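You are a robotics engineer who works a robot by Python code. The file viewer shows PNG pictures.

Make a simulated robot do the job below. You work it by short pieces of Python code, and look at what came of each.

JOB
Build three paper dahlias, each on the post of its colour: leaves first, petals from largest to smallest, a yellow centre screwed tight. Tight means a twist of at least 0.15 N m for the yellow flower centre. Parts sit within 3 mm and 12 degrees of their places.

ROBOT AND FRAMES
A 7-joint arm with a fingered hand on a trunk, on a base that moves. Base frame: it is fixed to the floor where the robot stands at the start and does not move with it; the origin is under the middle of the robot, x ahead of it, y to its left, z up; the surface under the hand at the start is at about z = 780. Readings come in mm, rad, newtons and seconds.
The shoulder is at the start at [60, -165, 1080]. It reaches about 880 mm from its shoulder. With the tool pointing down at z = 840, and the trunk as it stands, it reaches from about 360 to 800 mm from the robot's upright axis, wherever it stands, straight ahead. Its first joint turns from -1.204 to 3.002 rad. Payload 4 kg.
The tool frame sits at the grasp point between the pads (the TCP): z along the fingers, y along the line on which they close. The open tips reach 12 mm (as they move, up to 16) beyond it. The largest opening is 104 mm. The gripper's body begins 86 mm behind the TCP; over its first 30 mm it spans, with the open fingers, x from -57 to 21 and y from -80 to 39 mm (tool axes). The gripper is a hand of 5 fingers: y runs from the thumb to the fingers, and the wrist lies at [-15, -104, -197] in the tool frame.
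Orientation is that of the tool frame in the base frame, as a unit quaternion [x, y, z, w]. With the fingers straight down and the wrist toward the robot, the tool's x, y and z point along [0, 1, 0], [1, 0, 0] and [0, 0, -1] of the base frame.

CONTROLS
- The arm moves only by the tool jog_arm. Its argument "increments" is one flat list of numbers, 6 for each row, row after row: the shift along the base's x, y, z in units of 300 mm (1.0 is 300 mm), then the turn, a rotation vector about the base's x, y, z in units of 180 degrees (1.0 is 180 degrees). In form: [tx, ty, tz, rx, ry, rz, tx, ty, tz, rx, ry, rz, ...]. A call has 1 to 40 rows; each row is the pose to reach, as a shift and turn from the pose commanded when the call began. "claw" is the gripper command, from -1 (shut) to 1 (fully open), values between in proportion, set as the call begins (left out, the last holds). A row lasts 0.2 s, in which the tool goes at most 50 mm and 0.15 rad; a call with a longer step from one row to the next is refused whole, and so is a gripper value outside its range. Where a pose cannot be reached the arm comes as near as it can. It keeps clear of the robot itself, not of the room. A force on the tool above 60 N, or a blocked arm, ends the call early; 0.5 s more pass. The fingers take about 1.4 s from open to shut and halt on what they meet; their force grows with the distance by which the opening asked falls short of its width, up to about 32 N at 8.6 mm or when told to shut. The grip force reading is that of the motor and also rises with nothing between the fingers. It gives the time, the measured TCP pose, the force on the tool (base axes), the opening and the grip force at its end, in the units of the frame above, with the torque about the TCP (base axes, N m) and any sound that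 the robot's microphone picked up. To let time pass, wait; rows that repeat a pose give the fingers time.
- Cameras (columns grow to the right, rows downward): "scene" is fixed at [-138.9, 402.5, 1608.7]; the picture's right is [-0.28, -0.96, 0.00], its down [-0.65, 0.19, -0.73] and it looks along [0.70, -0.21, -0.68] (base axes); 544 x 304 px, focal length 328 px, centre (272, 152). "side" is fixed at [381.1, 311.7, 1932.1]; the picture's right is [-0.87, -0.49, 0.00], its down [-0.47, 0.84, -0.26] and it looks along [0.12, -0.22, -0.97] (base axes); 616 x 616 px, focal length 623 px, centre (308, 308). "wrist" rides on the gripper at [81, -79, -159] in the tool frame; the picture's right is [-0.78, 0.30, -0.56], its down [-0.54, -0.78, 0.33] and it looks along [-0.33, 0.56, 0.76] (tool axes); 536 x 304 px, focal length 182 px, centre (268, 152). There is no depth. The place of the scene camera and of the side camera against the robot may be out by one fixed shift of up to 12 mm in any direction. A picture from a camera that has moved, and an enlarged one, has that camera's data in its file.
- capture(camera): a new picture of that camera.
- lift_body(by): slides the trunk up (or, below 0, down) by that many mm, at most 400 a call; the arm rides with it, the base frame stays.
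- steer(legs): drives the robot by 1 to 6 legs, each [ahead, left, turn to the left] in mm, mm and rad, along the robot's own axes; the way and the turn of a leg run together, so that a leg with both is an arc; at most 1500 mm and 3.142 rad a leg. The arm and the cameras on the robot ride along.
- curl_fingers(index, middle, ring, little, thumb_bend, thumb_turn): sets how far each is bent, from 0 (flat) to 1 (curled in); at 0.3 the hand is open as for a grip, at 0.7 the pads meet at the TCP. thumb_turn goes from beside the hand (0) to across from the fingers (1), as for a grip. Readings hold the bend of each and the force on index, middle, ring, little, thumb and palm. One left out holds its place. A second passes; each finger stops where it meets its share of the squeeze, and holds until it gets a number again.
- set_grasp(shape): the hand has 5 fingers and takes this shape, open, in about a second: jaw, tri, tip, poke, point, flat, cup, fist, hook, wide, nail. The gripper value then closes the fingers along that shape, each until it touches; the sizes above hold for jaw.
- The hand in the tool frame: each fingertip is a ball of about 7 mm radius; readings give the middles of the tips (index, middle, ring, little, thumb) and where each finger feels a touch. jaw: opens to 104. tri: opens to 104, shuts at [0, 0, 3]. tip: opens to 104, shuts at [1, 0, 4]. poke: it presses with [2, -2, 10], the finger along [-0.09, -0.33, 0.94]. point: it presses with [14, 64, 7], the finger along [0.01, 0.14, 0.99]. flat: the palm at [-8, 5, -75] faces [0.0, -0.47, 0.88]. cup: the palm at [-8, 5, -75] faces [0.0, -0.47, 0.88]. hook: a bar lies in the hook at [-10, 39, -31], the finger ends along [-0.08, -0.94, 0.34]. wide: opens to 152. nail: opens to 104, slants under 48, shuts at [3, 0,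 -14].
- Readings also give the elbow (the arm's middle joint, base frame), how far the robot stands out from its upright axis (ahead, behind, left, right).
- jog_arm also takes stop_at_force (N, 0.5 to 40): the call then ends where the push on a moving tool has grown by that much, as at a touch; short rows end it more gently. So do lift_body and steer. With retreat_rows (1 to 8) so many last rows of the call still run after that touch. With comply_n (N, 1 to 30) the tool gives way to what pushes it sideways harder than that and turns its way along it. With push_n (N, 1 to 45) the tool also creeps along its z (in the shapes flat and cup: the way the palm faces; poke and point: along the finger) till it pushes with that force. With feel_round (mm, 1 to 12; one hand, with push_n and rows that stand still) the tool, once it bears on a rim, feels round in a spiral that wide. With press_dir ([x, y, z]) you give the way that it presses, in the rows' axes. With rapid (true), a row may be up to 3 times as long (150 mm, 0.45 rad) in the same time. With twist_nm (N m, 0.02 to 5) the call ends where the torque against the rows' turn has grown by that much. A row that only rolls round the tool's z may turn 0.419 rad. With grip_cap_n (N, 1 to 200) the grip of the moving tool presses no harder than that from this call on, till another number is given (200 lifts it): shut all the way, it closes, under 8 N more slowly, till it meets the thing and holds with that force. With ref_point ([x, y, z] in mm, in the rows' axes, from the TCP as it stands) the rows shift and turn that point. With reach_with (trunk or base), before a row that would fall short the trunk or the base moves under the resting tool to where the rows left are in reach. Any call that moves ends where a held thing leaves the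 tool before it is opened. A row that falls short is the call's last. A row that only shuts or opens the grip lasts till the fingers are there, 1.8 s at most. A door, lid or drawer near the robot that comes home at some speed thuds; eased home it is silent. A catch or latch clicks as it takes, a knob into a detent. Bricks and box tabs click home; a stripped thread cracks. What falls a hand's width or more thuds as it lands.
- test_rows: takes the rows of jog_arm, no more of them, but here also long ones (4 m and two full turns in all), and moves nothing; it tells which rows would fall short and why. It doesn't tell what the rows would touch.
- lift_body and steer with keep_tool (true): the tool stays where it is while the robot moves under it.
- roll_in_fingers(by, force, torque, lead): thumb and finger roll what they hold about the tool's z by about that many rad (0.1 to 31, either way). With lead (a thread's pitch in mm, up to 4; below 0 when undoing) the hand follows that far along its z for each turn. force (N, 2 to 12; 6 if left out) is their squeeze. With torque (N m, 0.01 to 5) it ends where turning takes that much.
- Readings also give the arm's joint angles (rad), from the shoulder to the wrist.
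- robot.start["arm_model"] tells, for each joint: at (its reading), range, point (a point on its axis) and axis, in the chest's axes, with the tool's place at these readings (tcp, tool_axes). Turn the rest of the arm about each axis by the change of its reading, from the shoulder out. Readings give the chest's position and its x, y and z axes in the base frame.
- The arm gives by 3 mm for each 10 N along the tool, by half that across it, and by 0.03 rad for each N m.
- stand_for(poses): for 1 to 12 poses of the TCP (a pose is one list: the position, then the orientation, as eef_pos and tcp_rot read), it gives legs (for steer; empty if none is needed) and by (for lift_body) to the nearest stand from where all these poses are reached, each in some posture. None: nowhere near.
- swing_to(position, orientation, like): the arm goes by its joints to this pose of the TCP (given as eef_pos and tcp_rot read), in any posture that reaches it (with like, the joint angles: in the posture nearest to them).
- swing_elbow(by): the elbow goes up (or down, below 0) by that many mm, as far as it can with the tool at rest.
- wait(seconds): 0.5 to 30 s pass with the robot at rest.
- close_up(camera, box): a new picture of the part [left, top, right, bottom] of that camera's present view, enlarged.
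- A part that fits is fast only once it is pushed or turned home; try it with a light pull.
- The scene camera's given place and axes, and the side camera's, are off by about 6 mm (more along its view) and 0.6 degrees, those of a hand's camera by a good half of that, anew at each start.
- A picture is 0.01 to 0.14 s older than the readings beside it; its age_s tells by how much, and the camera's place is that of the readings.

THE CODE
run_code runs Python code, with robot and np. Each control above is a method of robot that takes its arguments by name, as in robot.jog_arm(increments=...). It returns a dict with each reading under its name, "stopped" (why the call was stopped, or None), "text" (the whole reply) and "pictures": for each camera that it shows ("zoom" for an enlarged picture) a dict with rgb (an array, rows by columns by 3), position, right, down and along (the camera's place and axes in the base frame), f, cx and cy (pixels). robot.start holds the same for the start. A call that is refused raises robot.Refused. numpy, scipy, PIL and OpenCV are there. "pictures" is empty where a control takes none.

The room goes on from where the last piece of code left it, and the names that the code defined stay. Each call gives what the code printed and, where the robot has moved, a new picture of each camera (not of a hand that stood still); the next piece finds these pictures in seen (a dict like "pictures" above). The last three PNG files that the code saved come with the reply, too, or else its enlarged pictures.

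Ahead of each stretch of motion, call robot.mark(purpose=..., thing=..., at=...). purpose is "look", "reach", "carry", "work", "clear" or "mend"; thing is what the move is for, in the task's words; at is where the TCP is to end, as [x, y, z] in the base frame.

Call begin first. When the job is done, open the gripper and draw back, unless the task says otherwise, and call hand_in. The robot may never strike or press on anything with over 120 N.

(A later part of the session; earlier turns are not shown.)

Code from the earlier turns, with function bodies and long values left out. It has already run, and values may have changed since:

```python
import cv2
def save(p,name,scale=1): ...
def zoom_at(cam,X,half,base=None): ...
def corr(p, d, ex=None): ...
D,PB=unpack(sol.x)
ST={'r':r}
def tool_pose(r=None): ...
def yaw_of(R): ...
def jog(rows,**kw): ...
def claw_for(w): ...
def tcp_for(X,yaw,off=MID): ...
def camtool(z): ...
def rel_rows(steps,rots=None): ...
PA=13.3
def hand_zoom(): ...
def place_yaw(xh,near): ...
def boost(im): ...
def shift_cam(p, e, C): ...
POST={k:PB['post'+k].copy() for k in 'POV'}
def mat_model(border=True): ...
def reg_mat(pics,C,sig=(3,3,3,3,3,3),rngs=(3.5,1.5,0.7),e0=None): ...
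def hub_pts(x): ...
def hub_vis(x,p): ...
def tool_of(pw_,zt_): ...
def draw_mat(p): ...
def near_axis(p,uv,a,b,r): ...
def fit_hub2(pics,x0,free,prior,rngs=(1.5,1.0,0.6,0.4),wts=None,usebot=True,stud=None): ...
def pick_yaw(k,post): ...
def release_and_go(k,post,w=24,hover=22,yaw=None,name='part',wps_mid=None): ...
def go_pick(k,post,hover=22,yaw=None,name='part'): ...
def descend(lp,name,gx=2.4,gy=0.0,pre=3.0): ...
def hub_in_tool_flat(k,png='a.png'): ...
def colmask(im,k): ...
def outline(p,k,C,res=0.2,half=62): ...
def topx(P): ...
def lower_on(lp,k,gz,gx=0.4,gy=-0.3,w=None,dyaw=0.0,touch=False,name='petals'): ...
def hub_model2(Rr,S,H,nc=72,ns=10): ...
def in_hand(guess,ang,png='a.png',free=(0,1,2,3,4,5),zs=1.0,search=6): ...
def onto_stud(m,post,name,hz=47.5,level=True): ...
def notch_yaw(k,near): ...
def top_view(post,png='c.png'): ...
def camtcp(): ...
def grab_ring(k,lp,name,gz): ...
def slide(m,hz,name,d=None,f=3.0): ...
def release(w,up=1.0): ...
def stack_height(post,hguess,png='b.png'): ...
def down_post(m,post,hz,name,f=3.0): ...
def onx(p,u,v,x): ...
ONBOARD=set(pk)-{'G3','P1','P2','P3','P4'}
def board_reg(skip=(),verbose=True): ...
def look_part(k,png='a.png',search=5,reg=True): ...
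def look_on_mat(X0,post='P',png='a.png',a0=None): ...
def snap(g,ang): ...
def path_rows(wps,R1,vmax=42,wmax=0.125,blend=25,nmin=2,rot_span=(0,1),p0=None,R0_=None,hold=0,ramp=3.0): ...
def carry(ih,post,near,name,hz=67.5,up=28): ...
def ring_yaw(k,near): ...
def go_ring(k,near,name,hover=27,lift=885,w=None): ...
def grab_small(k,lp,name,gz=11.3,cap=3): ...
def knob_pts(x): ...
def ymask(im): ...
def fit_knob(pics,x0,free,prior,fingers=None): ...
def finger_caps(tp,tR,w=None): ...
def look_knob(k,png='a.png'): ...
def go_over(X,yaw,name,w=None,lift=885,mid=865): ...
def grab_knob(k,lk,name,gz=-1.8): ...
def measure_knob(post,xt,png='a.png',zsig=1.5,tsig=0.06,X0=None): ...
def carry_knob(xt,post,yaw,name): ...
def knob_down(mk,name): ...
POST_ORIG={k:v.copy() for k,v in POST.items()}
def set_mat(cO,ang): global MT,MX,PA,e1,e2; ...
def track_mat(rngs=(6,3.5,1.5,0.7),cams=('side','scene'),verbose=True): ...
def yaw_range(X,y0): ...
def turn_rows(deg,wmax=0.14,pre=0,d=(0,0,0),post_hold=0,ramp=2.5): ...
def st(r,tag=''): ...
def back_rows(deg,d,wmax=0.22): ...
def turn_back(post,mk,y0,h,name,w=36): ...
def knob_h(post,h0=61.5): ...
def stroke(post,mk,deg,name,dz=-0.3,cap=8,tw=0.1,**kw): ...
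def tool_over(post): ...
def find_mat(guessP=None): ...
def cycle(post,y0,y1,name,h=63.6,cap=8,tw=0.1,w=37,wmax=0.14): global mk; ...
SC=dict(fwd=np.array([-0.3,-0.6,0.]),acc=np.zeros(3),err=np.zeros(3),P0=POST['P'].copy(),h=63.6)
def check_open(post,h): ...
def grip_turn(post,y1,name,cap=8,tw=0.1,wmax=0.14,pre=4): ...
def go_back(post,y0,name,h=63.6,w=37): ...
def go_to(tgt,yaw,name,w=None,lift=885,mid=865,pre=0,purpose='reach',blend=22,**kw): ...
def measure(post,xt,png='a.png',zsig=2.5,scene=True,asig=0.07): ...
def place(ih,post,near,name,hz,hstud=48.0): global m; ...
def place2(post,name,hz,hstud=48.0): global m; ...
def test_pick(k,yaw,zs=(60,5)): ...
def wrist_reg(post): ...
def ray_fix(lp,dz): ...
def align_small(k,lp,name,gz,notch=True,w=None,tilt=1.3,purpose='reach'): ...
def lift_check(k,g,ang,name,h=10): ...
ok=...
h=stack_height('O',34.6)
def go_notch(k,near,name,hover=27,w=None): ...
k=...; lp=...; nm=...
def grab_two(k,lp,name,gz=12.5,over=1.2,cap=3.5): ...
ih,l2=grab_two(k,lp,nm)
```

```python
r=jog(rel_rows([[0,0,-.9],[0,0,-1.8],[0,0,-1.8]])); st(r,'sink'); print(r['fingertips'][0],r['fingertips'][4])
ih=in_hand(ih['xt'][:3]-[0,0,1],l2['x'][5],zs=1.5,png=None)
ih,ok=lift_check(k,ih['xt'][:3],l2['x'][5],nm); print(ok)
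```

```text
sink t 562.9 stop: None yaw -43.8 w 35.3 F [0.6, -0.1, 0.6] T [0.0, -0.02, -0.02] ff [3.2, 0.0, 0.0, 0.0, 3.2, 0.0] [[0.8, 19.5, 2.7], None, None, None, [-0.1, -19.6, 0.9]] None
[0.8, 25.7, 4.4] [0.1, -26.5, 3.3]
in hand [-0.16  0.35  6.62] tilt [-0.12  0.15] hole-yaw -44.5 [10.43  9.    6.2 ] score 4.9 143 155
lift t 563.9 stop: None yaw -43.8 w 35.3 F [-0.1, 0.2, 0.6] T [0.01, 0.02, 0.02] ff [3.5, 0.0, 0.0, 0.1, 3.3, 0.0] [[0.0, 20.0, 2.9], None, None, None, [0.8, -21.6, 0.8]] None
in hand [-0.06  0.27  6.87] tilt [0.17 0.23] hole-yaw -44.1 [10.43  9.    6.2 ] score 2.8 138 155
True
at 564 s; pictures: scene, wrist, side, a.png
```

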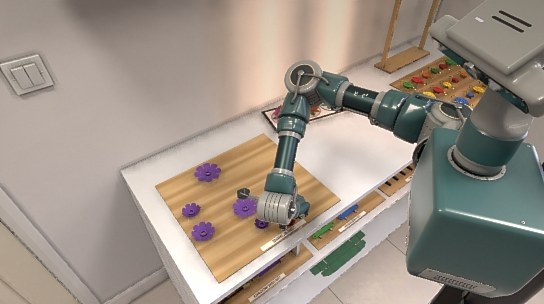

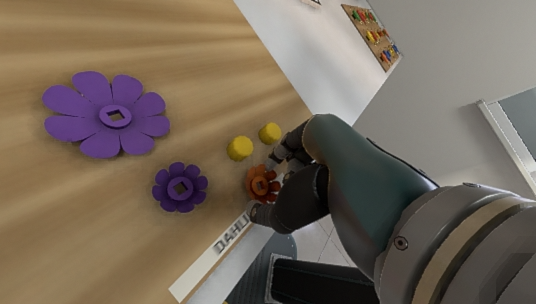

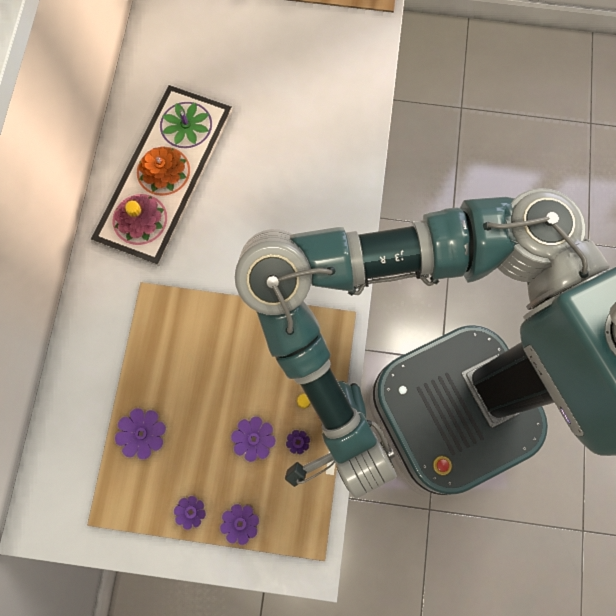

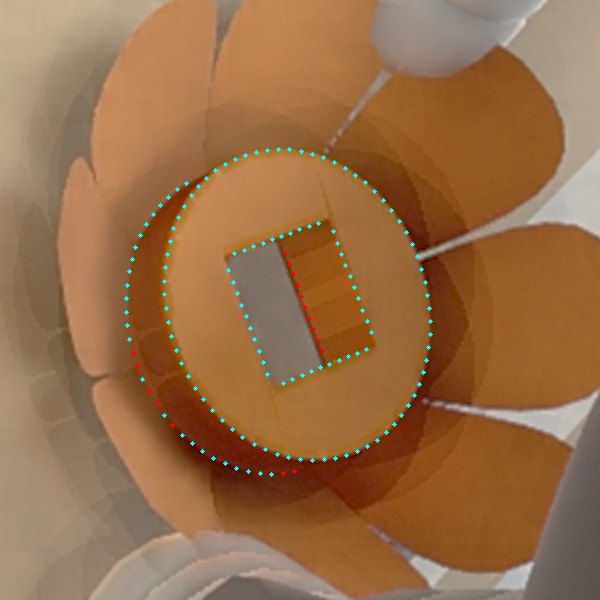

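```python
ih['xt'][2]+=0.4
ok=place(ih,'O',-37,nm,46.0,hstud=49.5)
print(ok); st(ST['r'])
```

```text
over post [907.3, -61.7, 868.8] None 35.0 [3.2, 0.0, 0.0, 0.0, 3.0, 0.0] [[-0.4, 19.8, 2.6], None, None, None, [-0.2, -19.8, 1.4]] yaw -37.8 [1.677, 1.323, -2.114, 1.154, -2.066, 1.164, -1.456]
reg 347 528 tool [-1.35  2.15 75.75] -37.7 | hub-post [-0.76  1.69 68.38] tilt [1.31 1.02] dang -1.1 hole 9.06 [(141, 156), (50, 73)] in tool [0.01 0.75 7.37]
on stud None [0.4, -0.1, -0.1] [3.1, 0.1, 0.0, 0.1, 3.0, 0.1]
reg 333 556 tool [ 0.11 -0.04 56.55] -37.7 | hub-post [ 0.73 -0.44 49.28] tilt [1.01 1.1 ] dang -1.8 hole 8.99 [(112, 122), (30, 60)] in tool [0.08 0.72 7.27]
down post stopped in row 3: the force on the tool changed by as much as was asked; the commanded pose now lies on the row's line, as far along as the tool got [-0.1, -0.6, 1.1] [4.4, 0.0, 0.0, 0.0, 3.8, 0.0] 35.0
reg 325 561 tool [ 0.08  0.38 54.73] -37.7 | hub-post [ 0.66 -0.09 47.39] tilt [0.98 0.91] dang -2.1 hole 9.0 [(115, 121), (30, 56)] in tool [-0.01  0.74  7.34]
False
 t 572.7 stop: stopped in row 3: the force on the tool changed by as much as was asked; the commanded pose now lies on the row's line, as far along as the tool got yaw -37.8 w 35.0 F [-0.1, -0.6, 1.1] T [-0.01, 0.0, -0.01] ff [4.4, 0.0, 0.0, 0.0, 3.8, 0.0] [[0.9, 20.7, 5.6], None, None, None, [-0.1, -21.6, 1.5]] None
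at 573 s; pictures: scene, wrist, side, a.png, b.png, c.png
```

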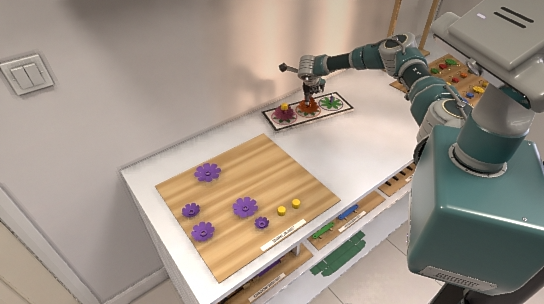

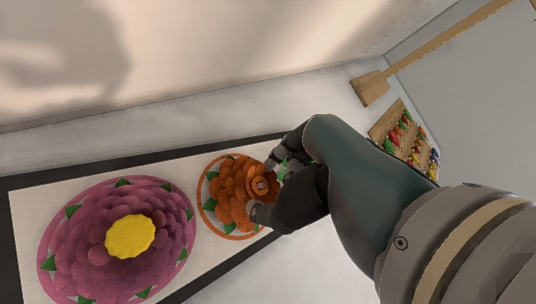

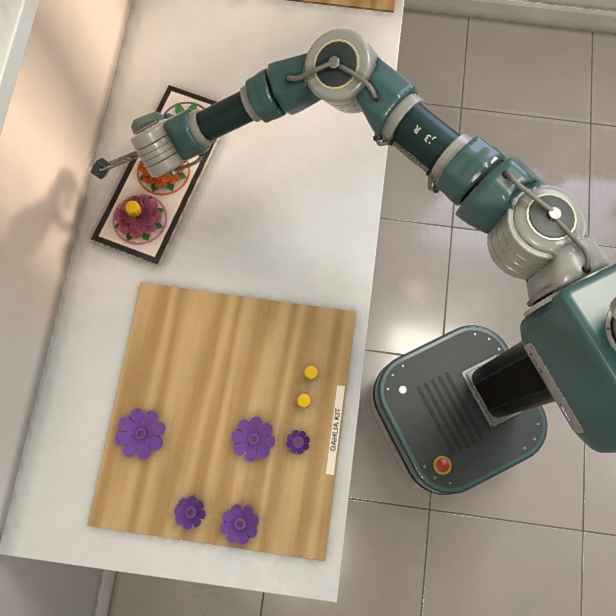

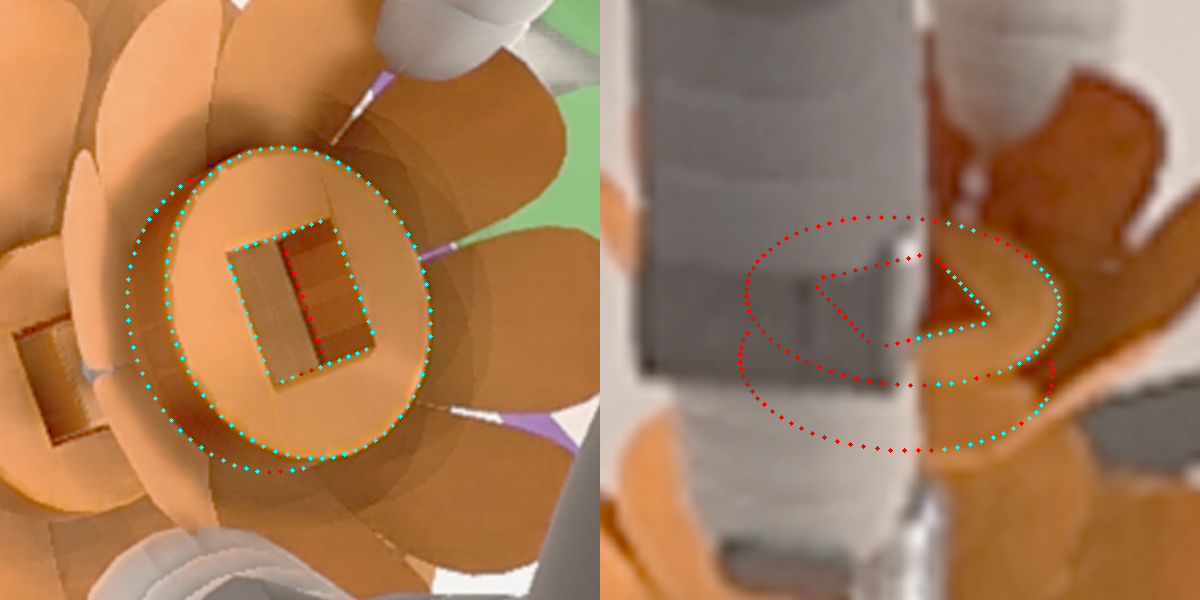

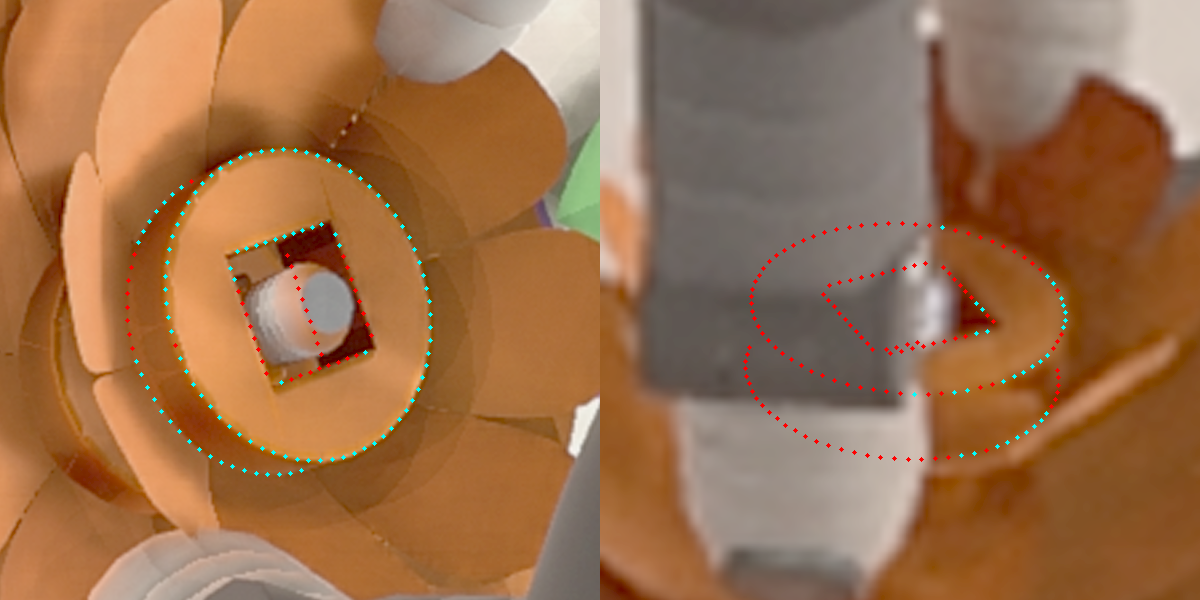

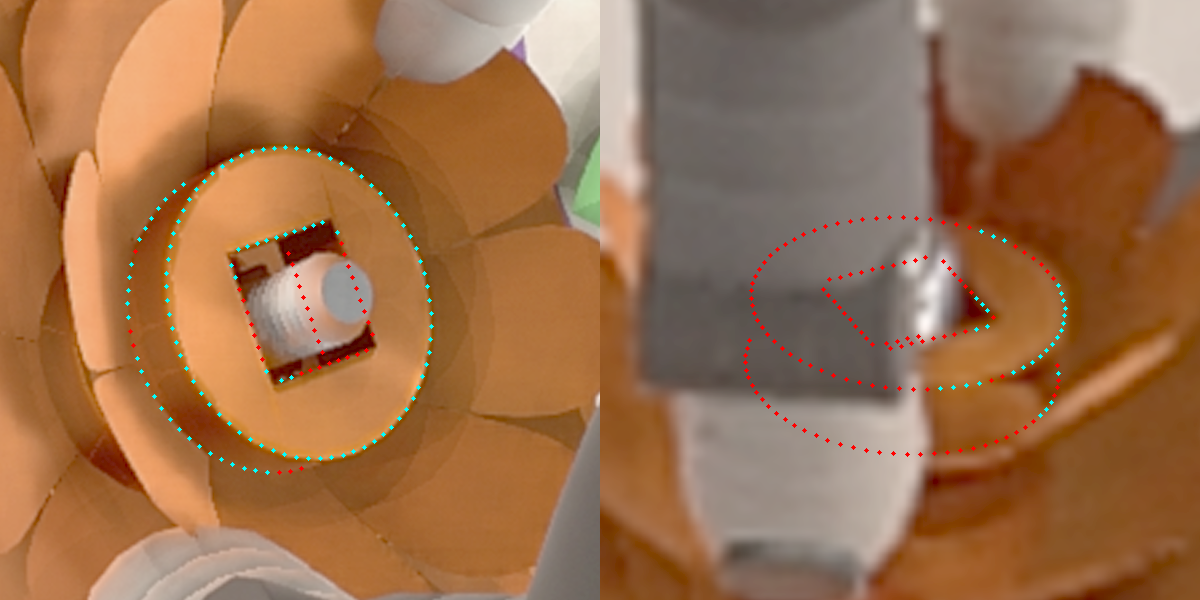

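```python
release(50,up=1.2); h=stack_height('O',41.6)
save(zoom_at('scene',POST['O']+[0,0,35],22),'c.png',2)
```

```text
open 48.1 [-0.7, 0.0, 0.0] None [0.0, 0.0, 0.0, 0.0, 0.1, 0.0] [0.0, 31.7, 4.4] [-0.3, -31.6, 3.4]
stack top [-0.17  0.39 42.85] 117 122
at 574 s; pictures: scene, wrist, side, b.png, c.png
```

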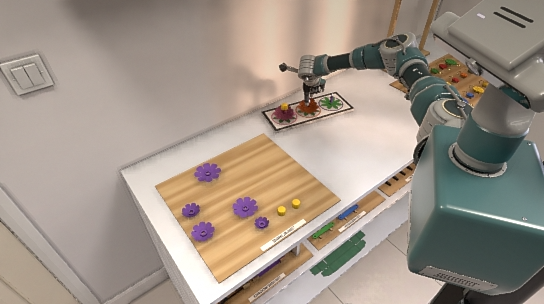

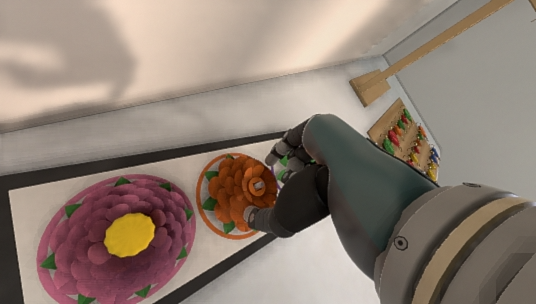

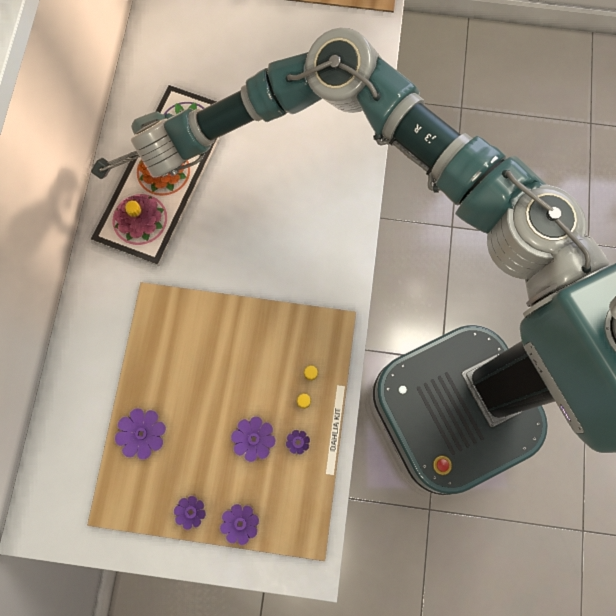

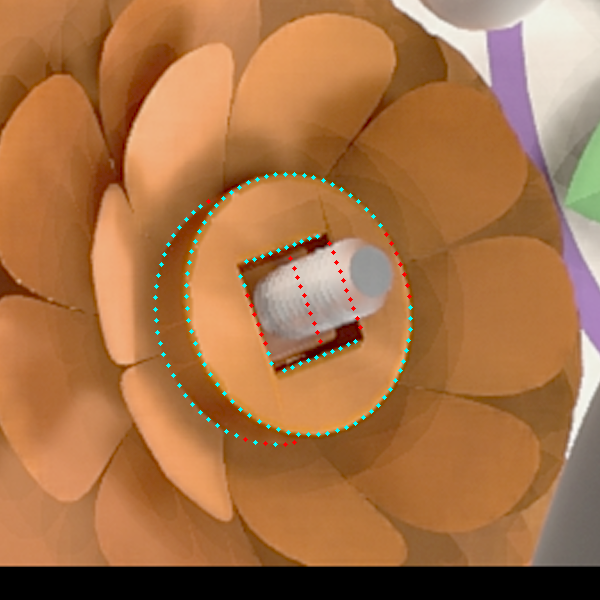

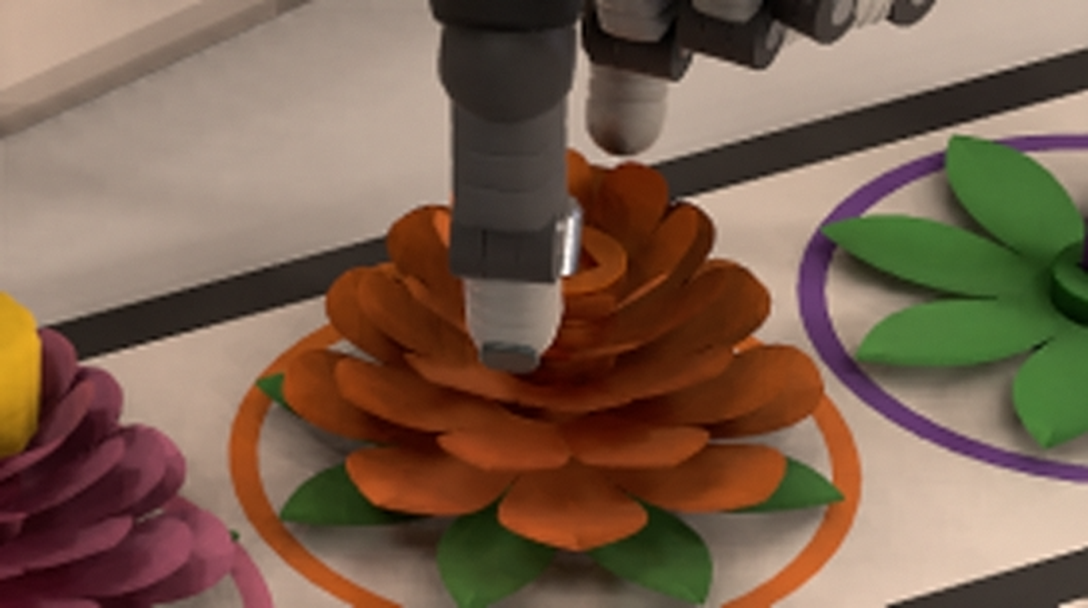

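```python
k='Y1'; nm='yellow centre of the orange dahlia'
r=go_to(PB[k]+[0,0,27],10,nm)
if r:
    r=robot.set_grasp(shape='tri'); ST['r']=r
    lk=look_knob(k); top_view('O'); track_mat()
    yaw_range(POST['O']+[0,0,63],0)
```

```text
at [451.1, 152.7, 828.4] None yaw 10 w 49.9 [1.464, 0.883, -2.136, 2.384, -2.536, 1.702, -0.679]
board reg ['V2', 'V5'] [-0.83 -0.5   0.33  0.09 -0.05  0.01] sd z 0.59 res 0.2
Y1 seen-off [-0.   -0.01] [(72, 72)] in tool [-0.64 -0.78 26.  ]
mat 940 1314 angle 8.07 shift from start: P [7.79 3.9 ] O [-2.28  1.97] V [-12.32   0.09]
1 start 0 would fall short: row 6, 7, 8, 9, 10, 11, 12, 13, 14, 15, 16, 17, 18, 19, 20, 21, 22, 23, 24, 25, 26, 27, 28, 29, 30, 31, 32 (row 6: joint 7 at its end (1 is at the shoulder); short by 0.0 mm and 0.087 rad; no clear posture reaches the last pose from here; it does with the base 141.0 mm ahead and -141.0 to the left; with reach_with the robot looks for a place from which the rows are in reach)
fingertips at the last pose, as now bent (base frame): [[857.0, -77.0, 851.0], [855.0, -59.0, 850.0], [919.0, -36.0, 910.0], [918.0, -25.0, 916.0], [973.0, -56.0, 852.0]]
-1 start 0 would fall short: row 16, 17, 18, 19, 20, 21, 22, 23, 24, 25, 26, 27, 28 (row 16: joint 4 at its end (1 is at the shoulder); short by 2.0 mm and 0.087 rad; no clear posture reaches the last pose from here; it does with the base 141.0 mm ahead and -141.0 to the left; with reach_with the robot looks for a place from which the rows are in reach)
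fingertips at the last pose, as now bent (base frame): [[861.0, -89.0, 851.0], [855.0, -72.0, 850.0], [913.0, -36.0, 910.0], [911.0, -25.0, 916.0], [970.0, -44.0, 852.0]]
at 584 s; pictures: scene, wrist, side, a.png, c.png
```

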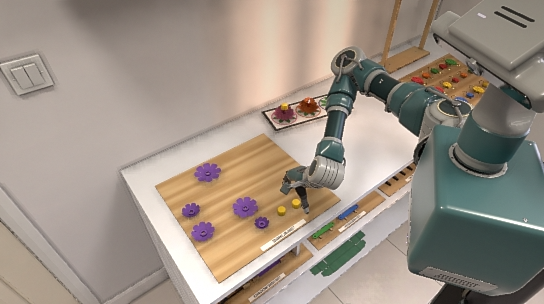

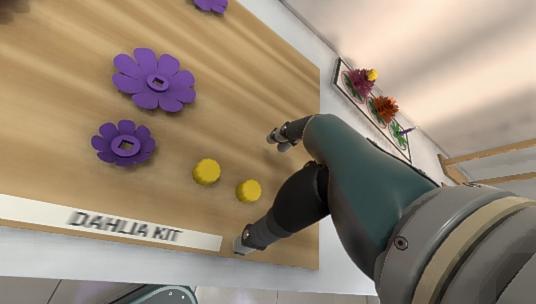

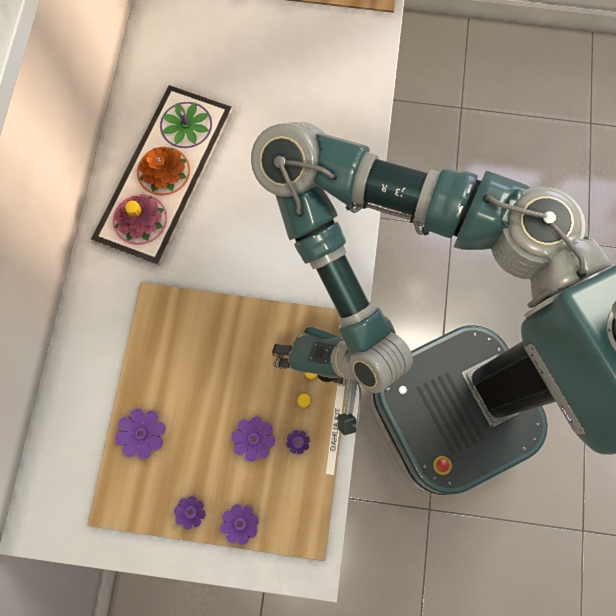

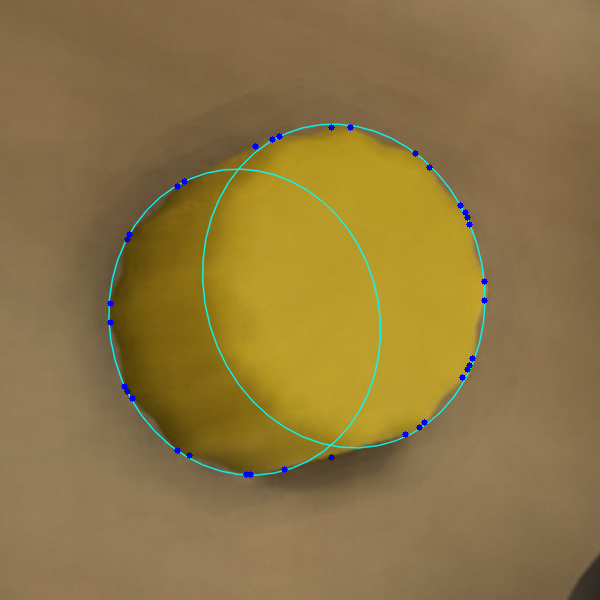

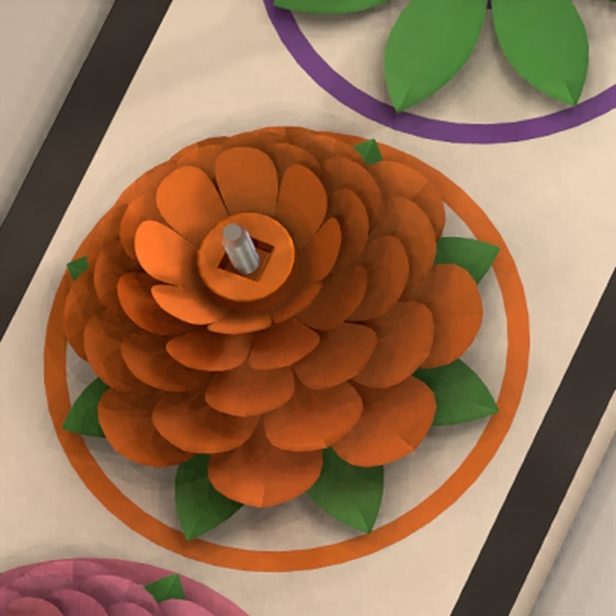

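```python
xk=grab_knob(k,lk,nm,gz=0.0)
r=ST['r']
if min(r['finger forces'][0],r['finger forces'][1],r['finger forces'][4])>0.4 and np.linalg.norm(xk[:2])<3:
    r=carry_knob(xk,'O',21,nm)
    if r: mk=measure_knob('O',xk,png='b.png')
```

```text
down [452.0, 152.2, 804.8] [-0.6, -0.4, 0.3] [0.1, 0.1, 0.0, 0.0, 0.1, 0.1] None None [9.7, 25.0, 4.2] [0.4, -26.5, 3.1]
shut None 18.4 [0.1, -0.7, 0.4] [2.6, 2.3, 0.0, 0.0, 4.4, 0.0] [[4.5, 11.4, 4.1], [-6.1, 12.1, 3.8], None, None, [-0.7, -12.1, 2.6]] [9.1, 16.4, 4.1] [-0.1, -18.4, 2.8]
board reg ['V2', 'V5'] [ 1.1  -0.25 -0.25 -0.05 -0.02  0.52] sd z 0.55 res 0.3
knob in tool [2.79 8.84 1.72] [-18.91  43.21] [(29, 45)]
at 589 s; pictures: scene, wrist, side, a.png
```

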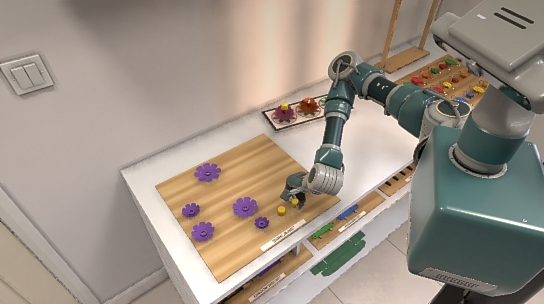

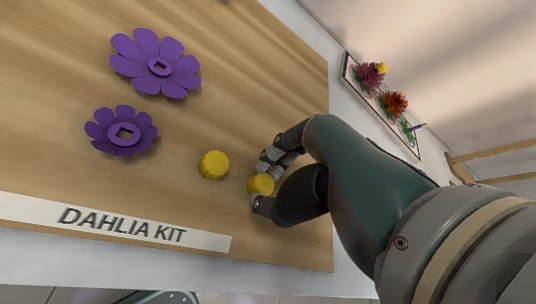

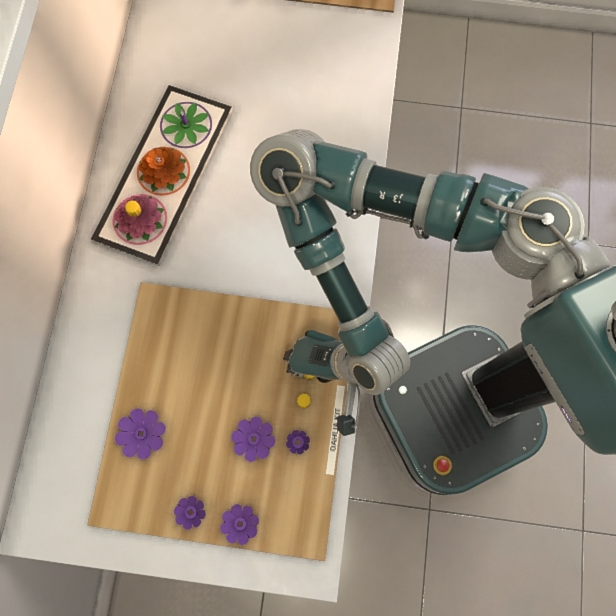

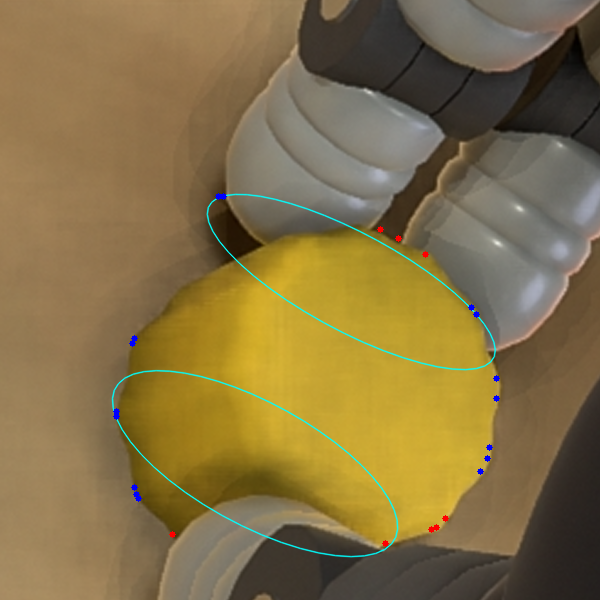

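```python
def ymask(im):
    hsv=cv2.cvtColor(im,cv2.COLOR_RGB2HSV).astype(int); h,s,v=hsv[...,0],hsv[...,1],hsv[...,2]
    m_=((h>18)&(h<33)&(s>160)&(v>45)).astype(np.uint8)
    return cv2.morphologyEx(m_,cv2.MORPH_OPEN,np.ones((5,5)))>0
def knob_in_hand(k,gz):
    zh=hand_zoom(); pc=corr(zh,D['wrist']); e,C,sd=board_reg(); pc=shift_cam(pc,e,C); tp,tR=tool_of(pc,camtool(zh))
    x,ns,im=fit_knob([pc],[*(tp+tR@[0,0,gz])[:2],PB[k][2],0,0],[0,1,3,4],{3:(0,.04),4:(0,.04)},finger_caps(tp,tR)); xt=(x[:3]-tp)@tR
    print('knob in tool',xt,np.degrees(x[3:5]),ns); save(im,'a.png'); return xt,np.degrees(np.linalg.norm(x[3:5]))
xk,tl=knob_in_hand(k,1.0)
if np.linalg.norm(xk[:2])<3 and tl<6:
    r=carry_knob(xk,'O',21,nm)
    if r: mk=measure_knob('O',xk,png='b.png')
```

```text
board reg ['V2', 'V5'] [ 1.09 -0.25 -0.25 -0.05 -0.02  0.52] sd z 0.55 res 0.3
knob in tool [-1.02  1.79  1.72] [-1.07 -0.12] [(39, 40)]
over post [906.9, -63.5, 869.7] None 20.2 [2.6, 2.8, 0.1, 0.0, 4.9, 0.0] [[5.7, 11.3, 4.6], [-6.2, 11.4, 3.9], None, None, [-1.1, -11.9, 3.6]] [1.632, 1.545, -2.011, 1.197, -1.667, 0.597, -2.763]
reg 560 [ 0.32 -0.09 -0.32] tool [-2.83  0.4  77.73] knob top [-1.96  0.31 76.67] bottom [-1.03 -0.14 59.4 ] tilt [-1.47 -3.06] [(40, 41), (26, 43)] in tool [-0.4   0.78  1.05]
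at 594 s; pictures: scene, wrist, side, a.png, b.png
```

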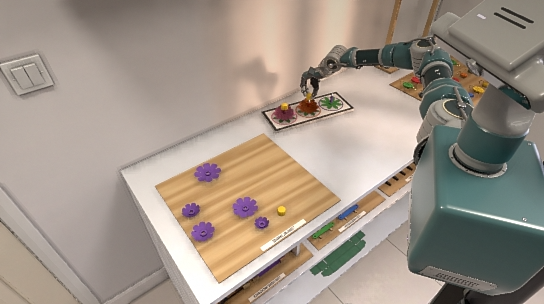

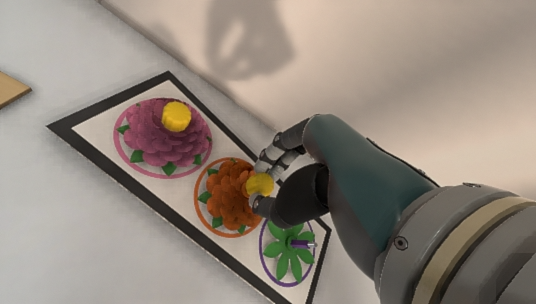

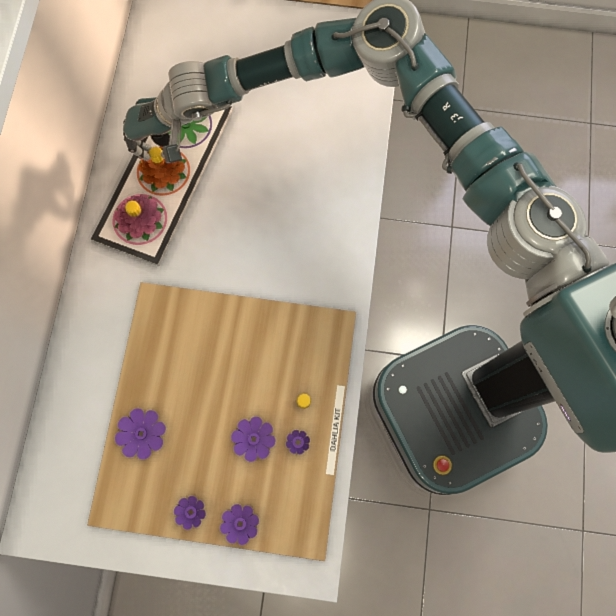

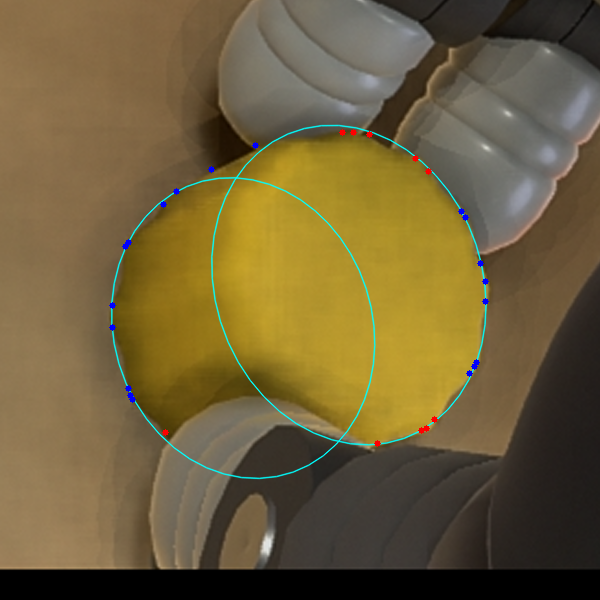

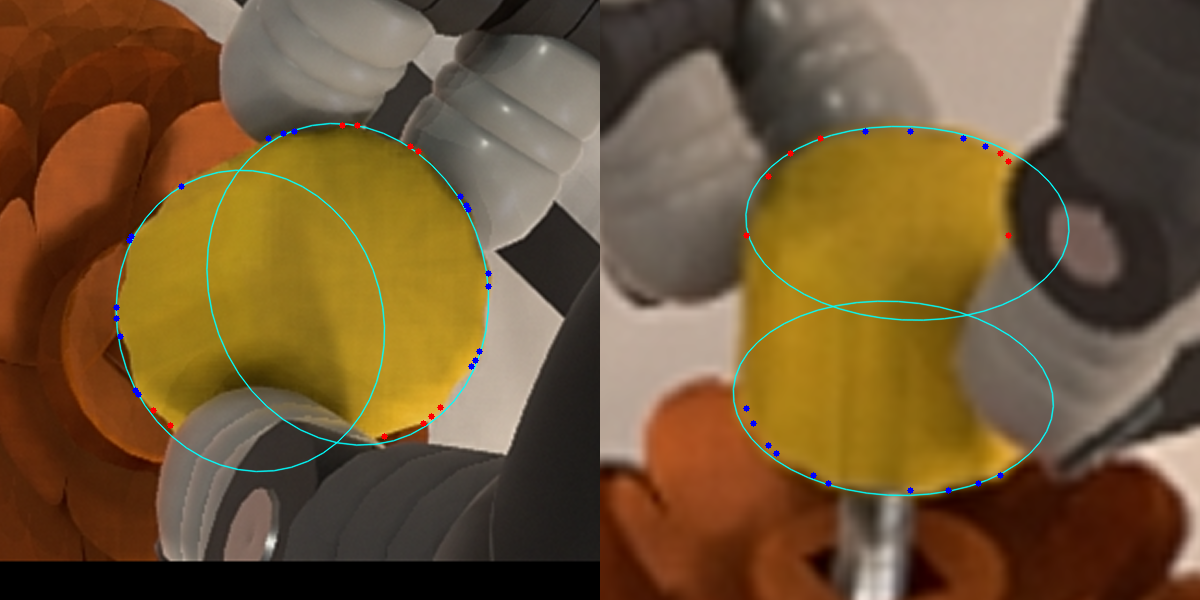

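```python
mk2=dict(mk); mk2['bot']=np.r_[-0.8,0,mk['bot'][2]]; mk2['off']=np.r_[-0.8,0,mk['off'][2]]
r=knob_down(mk2,nm)
mk=measure_knob('O',mk['xt'],png='b.png'); print(knob_h('O',64)); st(r)
```

```text
knob down None [-0.2, 1.0, -0.1] [2.9, 3.0, 0.0, 0.0, 4.8, 0.1] None
reg 546 [ 0.5  -0.01 -0.37] tool [-2.17  0.38 65.41] knob top [-0.9   0.46 64.94] bottom [-0.46 -0.09 47.65] tilt [-1.83 -1.47] [(41, 42), (34, 43)] in tool [-0.39  1.21  0.47]
[64.9 46.7]
 t 596.0 stop: None yaw 20.9 w 20.2 F [-0.2, 1.0, -0.1] T [0.01, -0.01, -0.02] ff [2.9, 3.0, 0.0, 0.0, 4.8, 0.1] [[6.4, 11.1, 4.3], [-5.5, 12.3, 2.4], None, None, [-1.1, -12.2, 3.4]] None
at 596 s; pictures: scene, wrist, side, b.png
```

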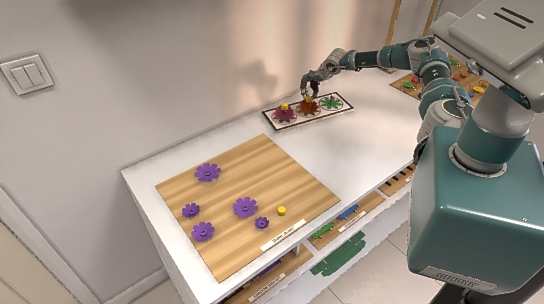

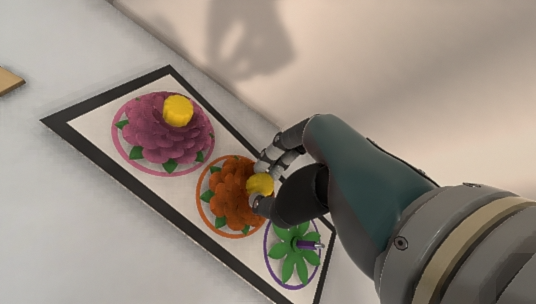

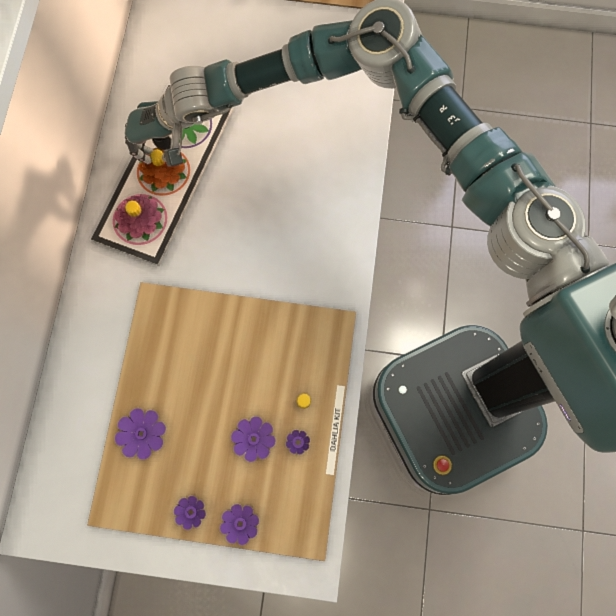

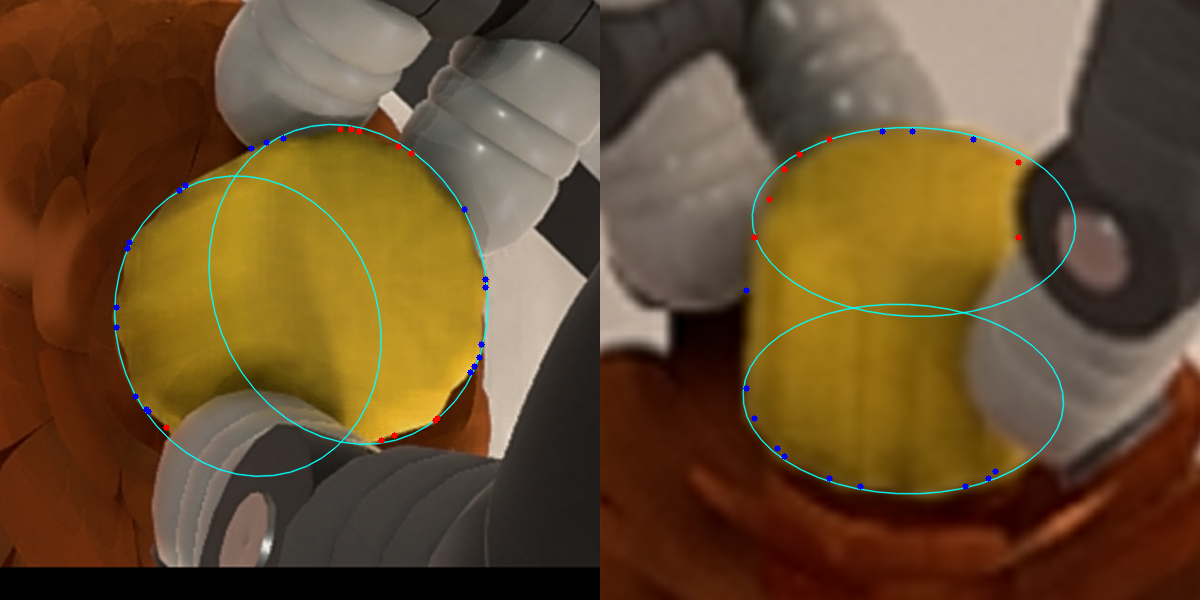

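```python
KO=np.array([-0.4,1.2,0])
def refp(): return [float(v) for v in np.r_[tool_pose()[1].apply(KO)[:2],0]]
def check_open(post,h):
    P0=POST[post].copy(); track_mat(verbose=False); pw,tp,tR,ew,i1=wrist_reg(post); e=tp+tR@KO-POST[post]-[0,0,h]
    kh=knob_h(post,SC.get('kh',62.5)); SC.update(err=e,h=h,sh=POST[post]-P0,kh=float(np.clip(kh[0],59.5,64)))
    print('  open: err',e,'knob',kh,'mat step',SC['sh'][:2],'off',(POST['O']-POST_ORIG['O'])[:2],round(PA,1))
    if np.linalg.norm(e[:2])>3.2 or e[2]<-1.5 or e[2]>1.8 or i1['n']<200: print('CHECK',i1['n']); return False
    return True
def stroke2(post,y0,y1,name,cap=8,tw=0.11,wmax=0.17,pre=4,back=True,dh=0.0,**kw):
    R=np.array(turn_rows(y1-yaw_of(tool_pose()[1]),pre=pre,d=SC['fwd'],wmax=wmax)).reshape(-1,6); R[:,:3]+=-0.7*SC['err']/300
    robot.mark(purpose='work',thing=name,at=[float(v) for v in POST[post]+[0,0,SC['h']]])
    r=jog([float(v) for v in R.ravel()],claw=-1,grip_cap_n=cap,twist_nm=tw,ref_point=refp(),**kw)
    tz=[t[2] for t in r['touch'] if t is not None] if r.get('touch') else []
    print('t',r['clock'],'yaw',round(yaw_of(tool_pose()[1])),'w',r['width'],'ff',r['finger forces'],'touch z',tz,'F',r['contact_force'],'T',r['torque'],r['stopped'],r.get('sound'))
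    if r['stopped'] or len(tz)!=3 or max(tz)>7.5: return False
    if back:
        r=jog(back_rows(y0-yaw_of(tool_pose()[1]),-SC['fwd']+SC['drift']+[0,0,dh],wmax=0.26),claw=claw_for(38),ref_point=refp())
        if r['stopped']: st(r,'back'); return False
    return True
SC=dict(fwd=np.array([-1.0,-0.8,0.]),drift=np.zeros(3),err=np.zeros(3),h=64.0,kh=63.5)
SC['fwd']=np.array([-0.5,-0.6,0.])
ok=stroke2('O',21,-78,nm,pre=3,wmax=0.14,push_n=2,dh=0.0)
if ok: ok=check_open('O',63.8)
save(zoom_at('scene',POST['O']+[0,0,50],20),'c.png',2)
```

```text
t 600.1 yaw -78 w 20.9 ff [5.2, 4.3, 0.0, 0.0, 6.6, 0.1] touch z [2.9, 2.5, 2.8] F [-0.5, -0.3, 1.2] T [0.01, -0.01, 0.06] None None
  open: err [ 1.13 -0.46 -2.04] knob [63.6 45.7] mat step [-1.92  0.77] off [-4.2   2.74] 7.9
CHECK 529
at 604 s; pictures: scene, wrist, side, c.png
```

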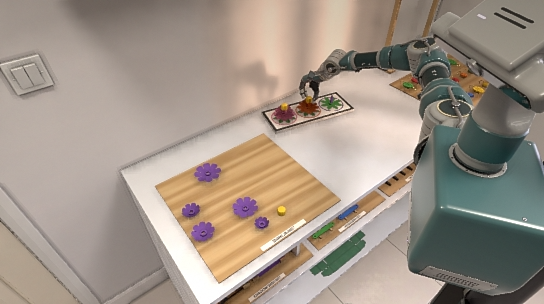

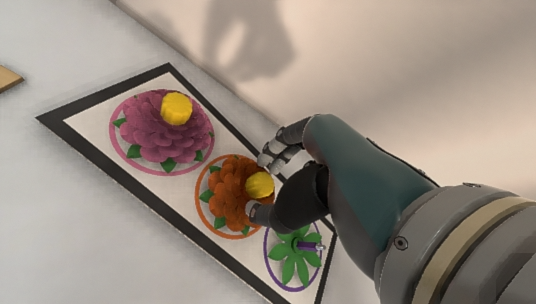

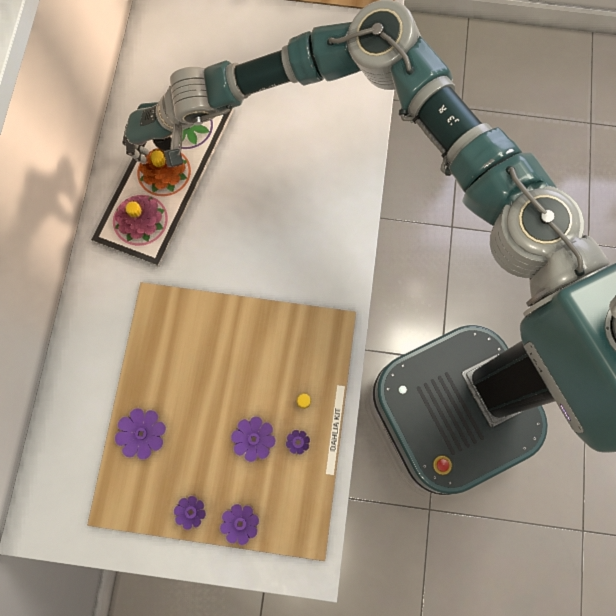

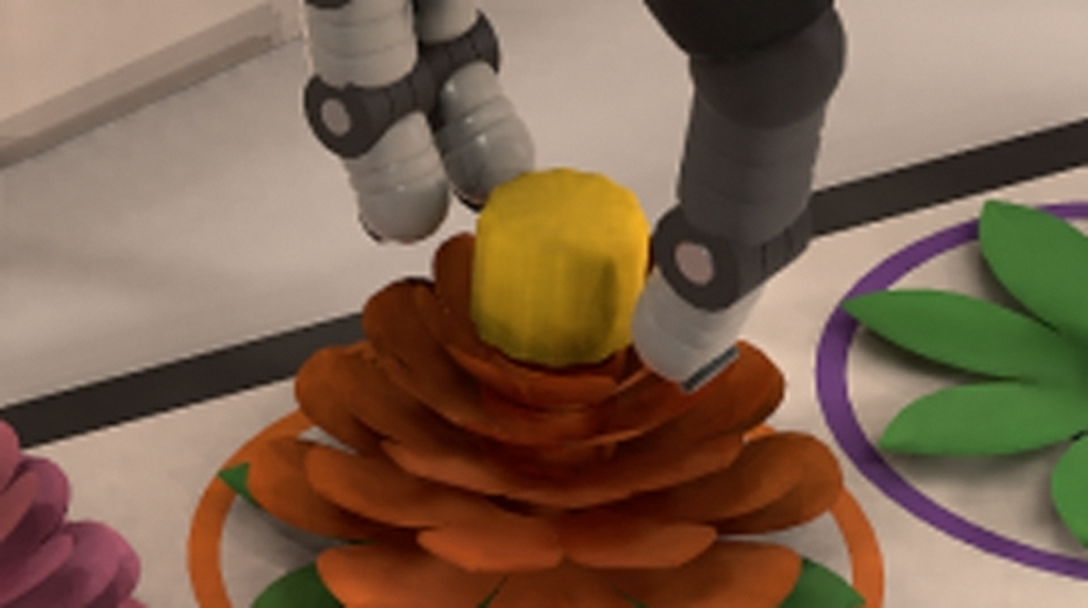

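```python
SC['err'][2]=-3.0; SC['fwd']=np.array([0.2,-0.9,0.])
def run_strokes(post,y0,y1,name,n,hmin=60.35):
    for i in range(n):
        if not stroke2(post,y0,y1,name): return 'stopped'
        if not check_open(post,63.6 if SC['kh']>61.5 else 63.1): return 'check'
        SC['fwd'][:2]=np.clip(SC['fwd'][:2]-0.35*SC['sh'][:2],-2.5,2.5)
        if SC['kh']<hmin: return 'near seat'
    return 'go on'
print(run_strokes('O',21,-78,nm,4),SC)
save(zoom_at('scene',POST['O']+[0,0,50],20),'c.png',2)
```

```text
t 607.7 yaw -78 w 18.4 ff [3.1, 3.1, 0.1, 0.0, 5.0, 0.0] touch z [3.9, 4.2, 3.7] F [-0.8, -0.1, 1.3] T [0.01, 0.04, 0.05] None None
  open: err [-0.3  -0.79  0.56] knob [63.4 45.4] mat step [0.08 0.69] off [-4.12  3.43] 7.5
t 616.0 yaw -78 w 17.1 ff [4.8, 3.4, 0.0, 0.0, 8.3, 0.0] touch z [4.7, 3.9, 2.9] F [0.0, 0.5, -0.6] T [0.03, 0.02, 0.01] None None
  open: err [-1.82 -0.69  0.29] knob [63.  45.2] mat step [1.14 0.82] off [-2.98  4.25] 7.1
t 624.1 yaw -78 w 17.8 ff [5.0, 3.8, 0.1, 0.1, 8.3, 0.0] touch z [3.9, 3.8, 2.7] F [-0.1, 2.2, 0.0] T [-0.01, 0.0, 0.03] None None
  open: err [-2.02  0.99  1.36] knob [62.8 45. ] mat step [ 1.48 -2.15] off [-1.5   2.09] 6.4
t 632.4 yaw -78 w 16.2 ff [5.6, 3.5, 0.1, 0.0, 8.2, 0.0] touch z [5.7, 3.8, 3.8] F [-1.7, -0.9, 1.3] T [-0.01, -0.02, 0.03] None None
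  open: err [ 0.15 -0.04 -0.05] knob [62.6 44.8] mat step [0.29 0.06] off [-1.21  2.15] 6.4
go on {'fwd': array([-0.85, -0.69,  0.  ]), 'drift': array([0., 0., 0.]), 'err': array([ 0.15, -0.04, -0.05]), 'h': 63.6, 'kh': 62.6, 'sh': array([0.29, 0.06, 0.  ])}
at 636 s; pictures: scene, wrist, side, c.png
```

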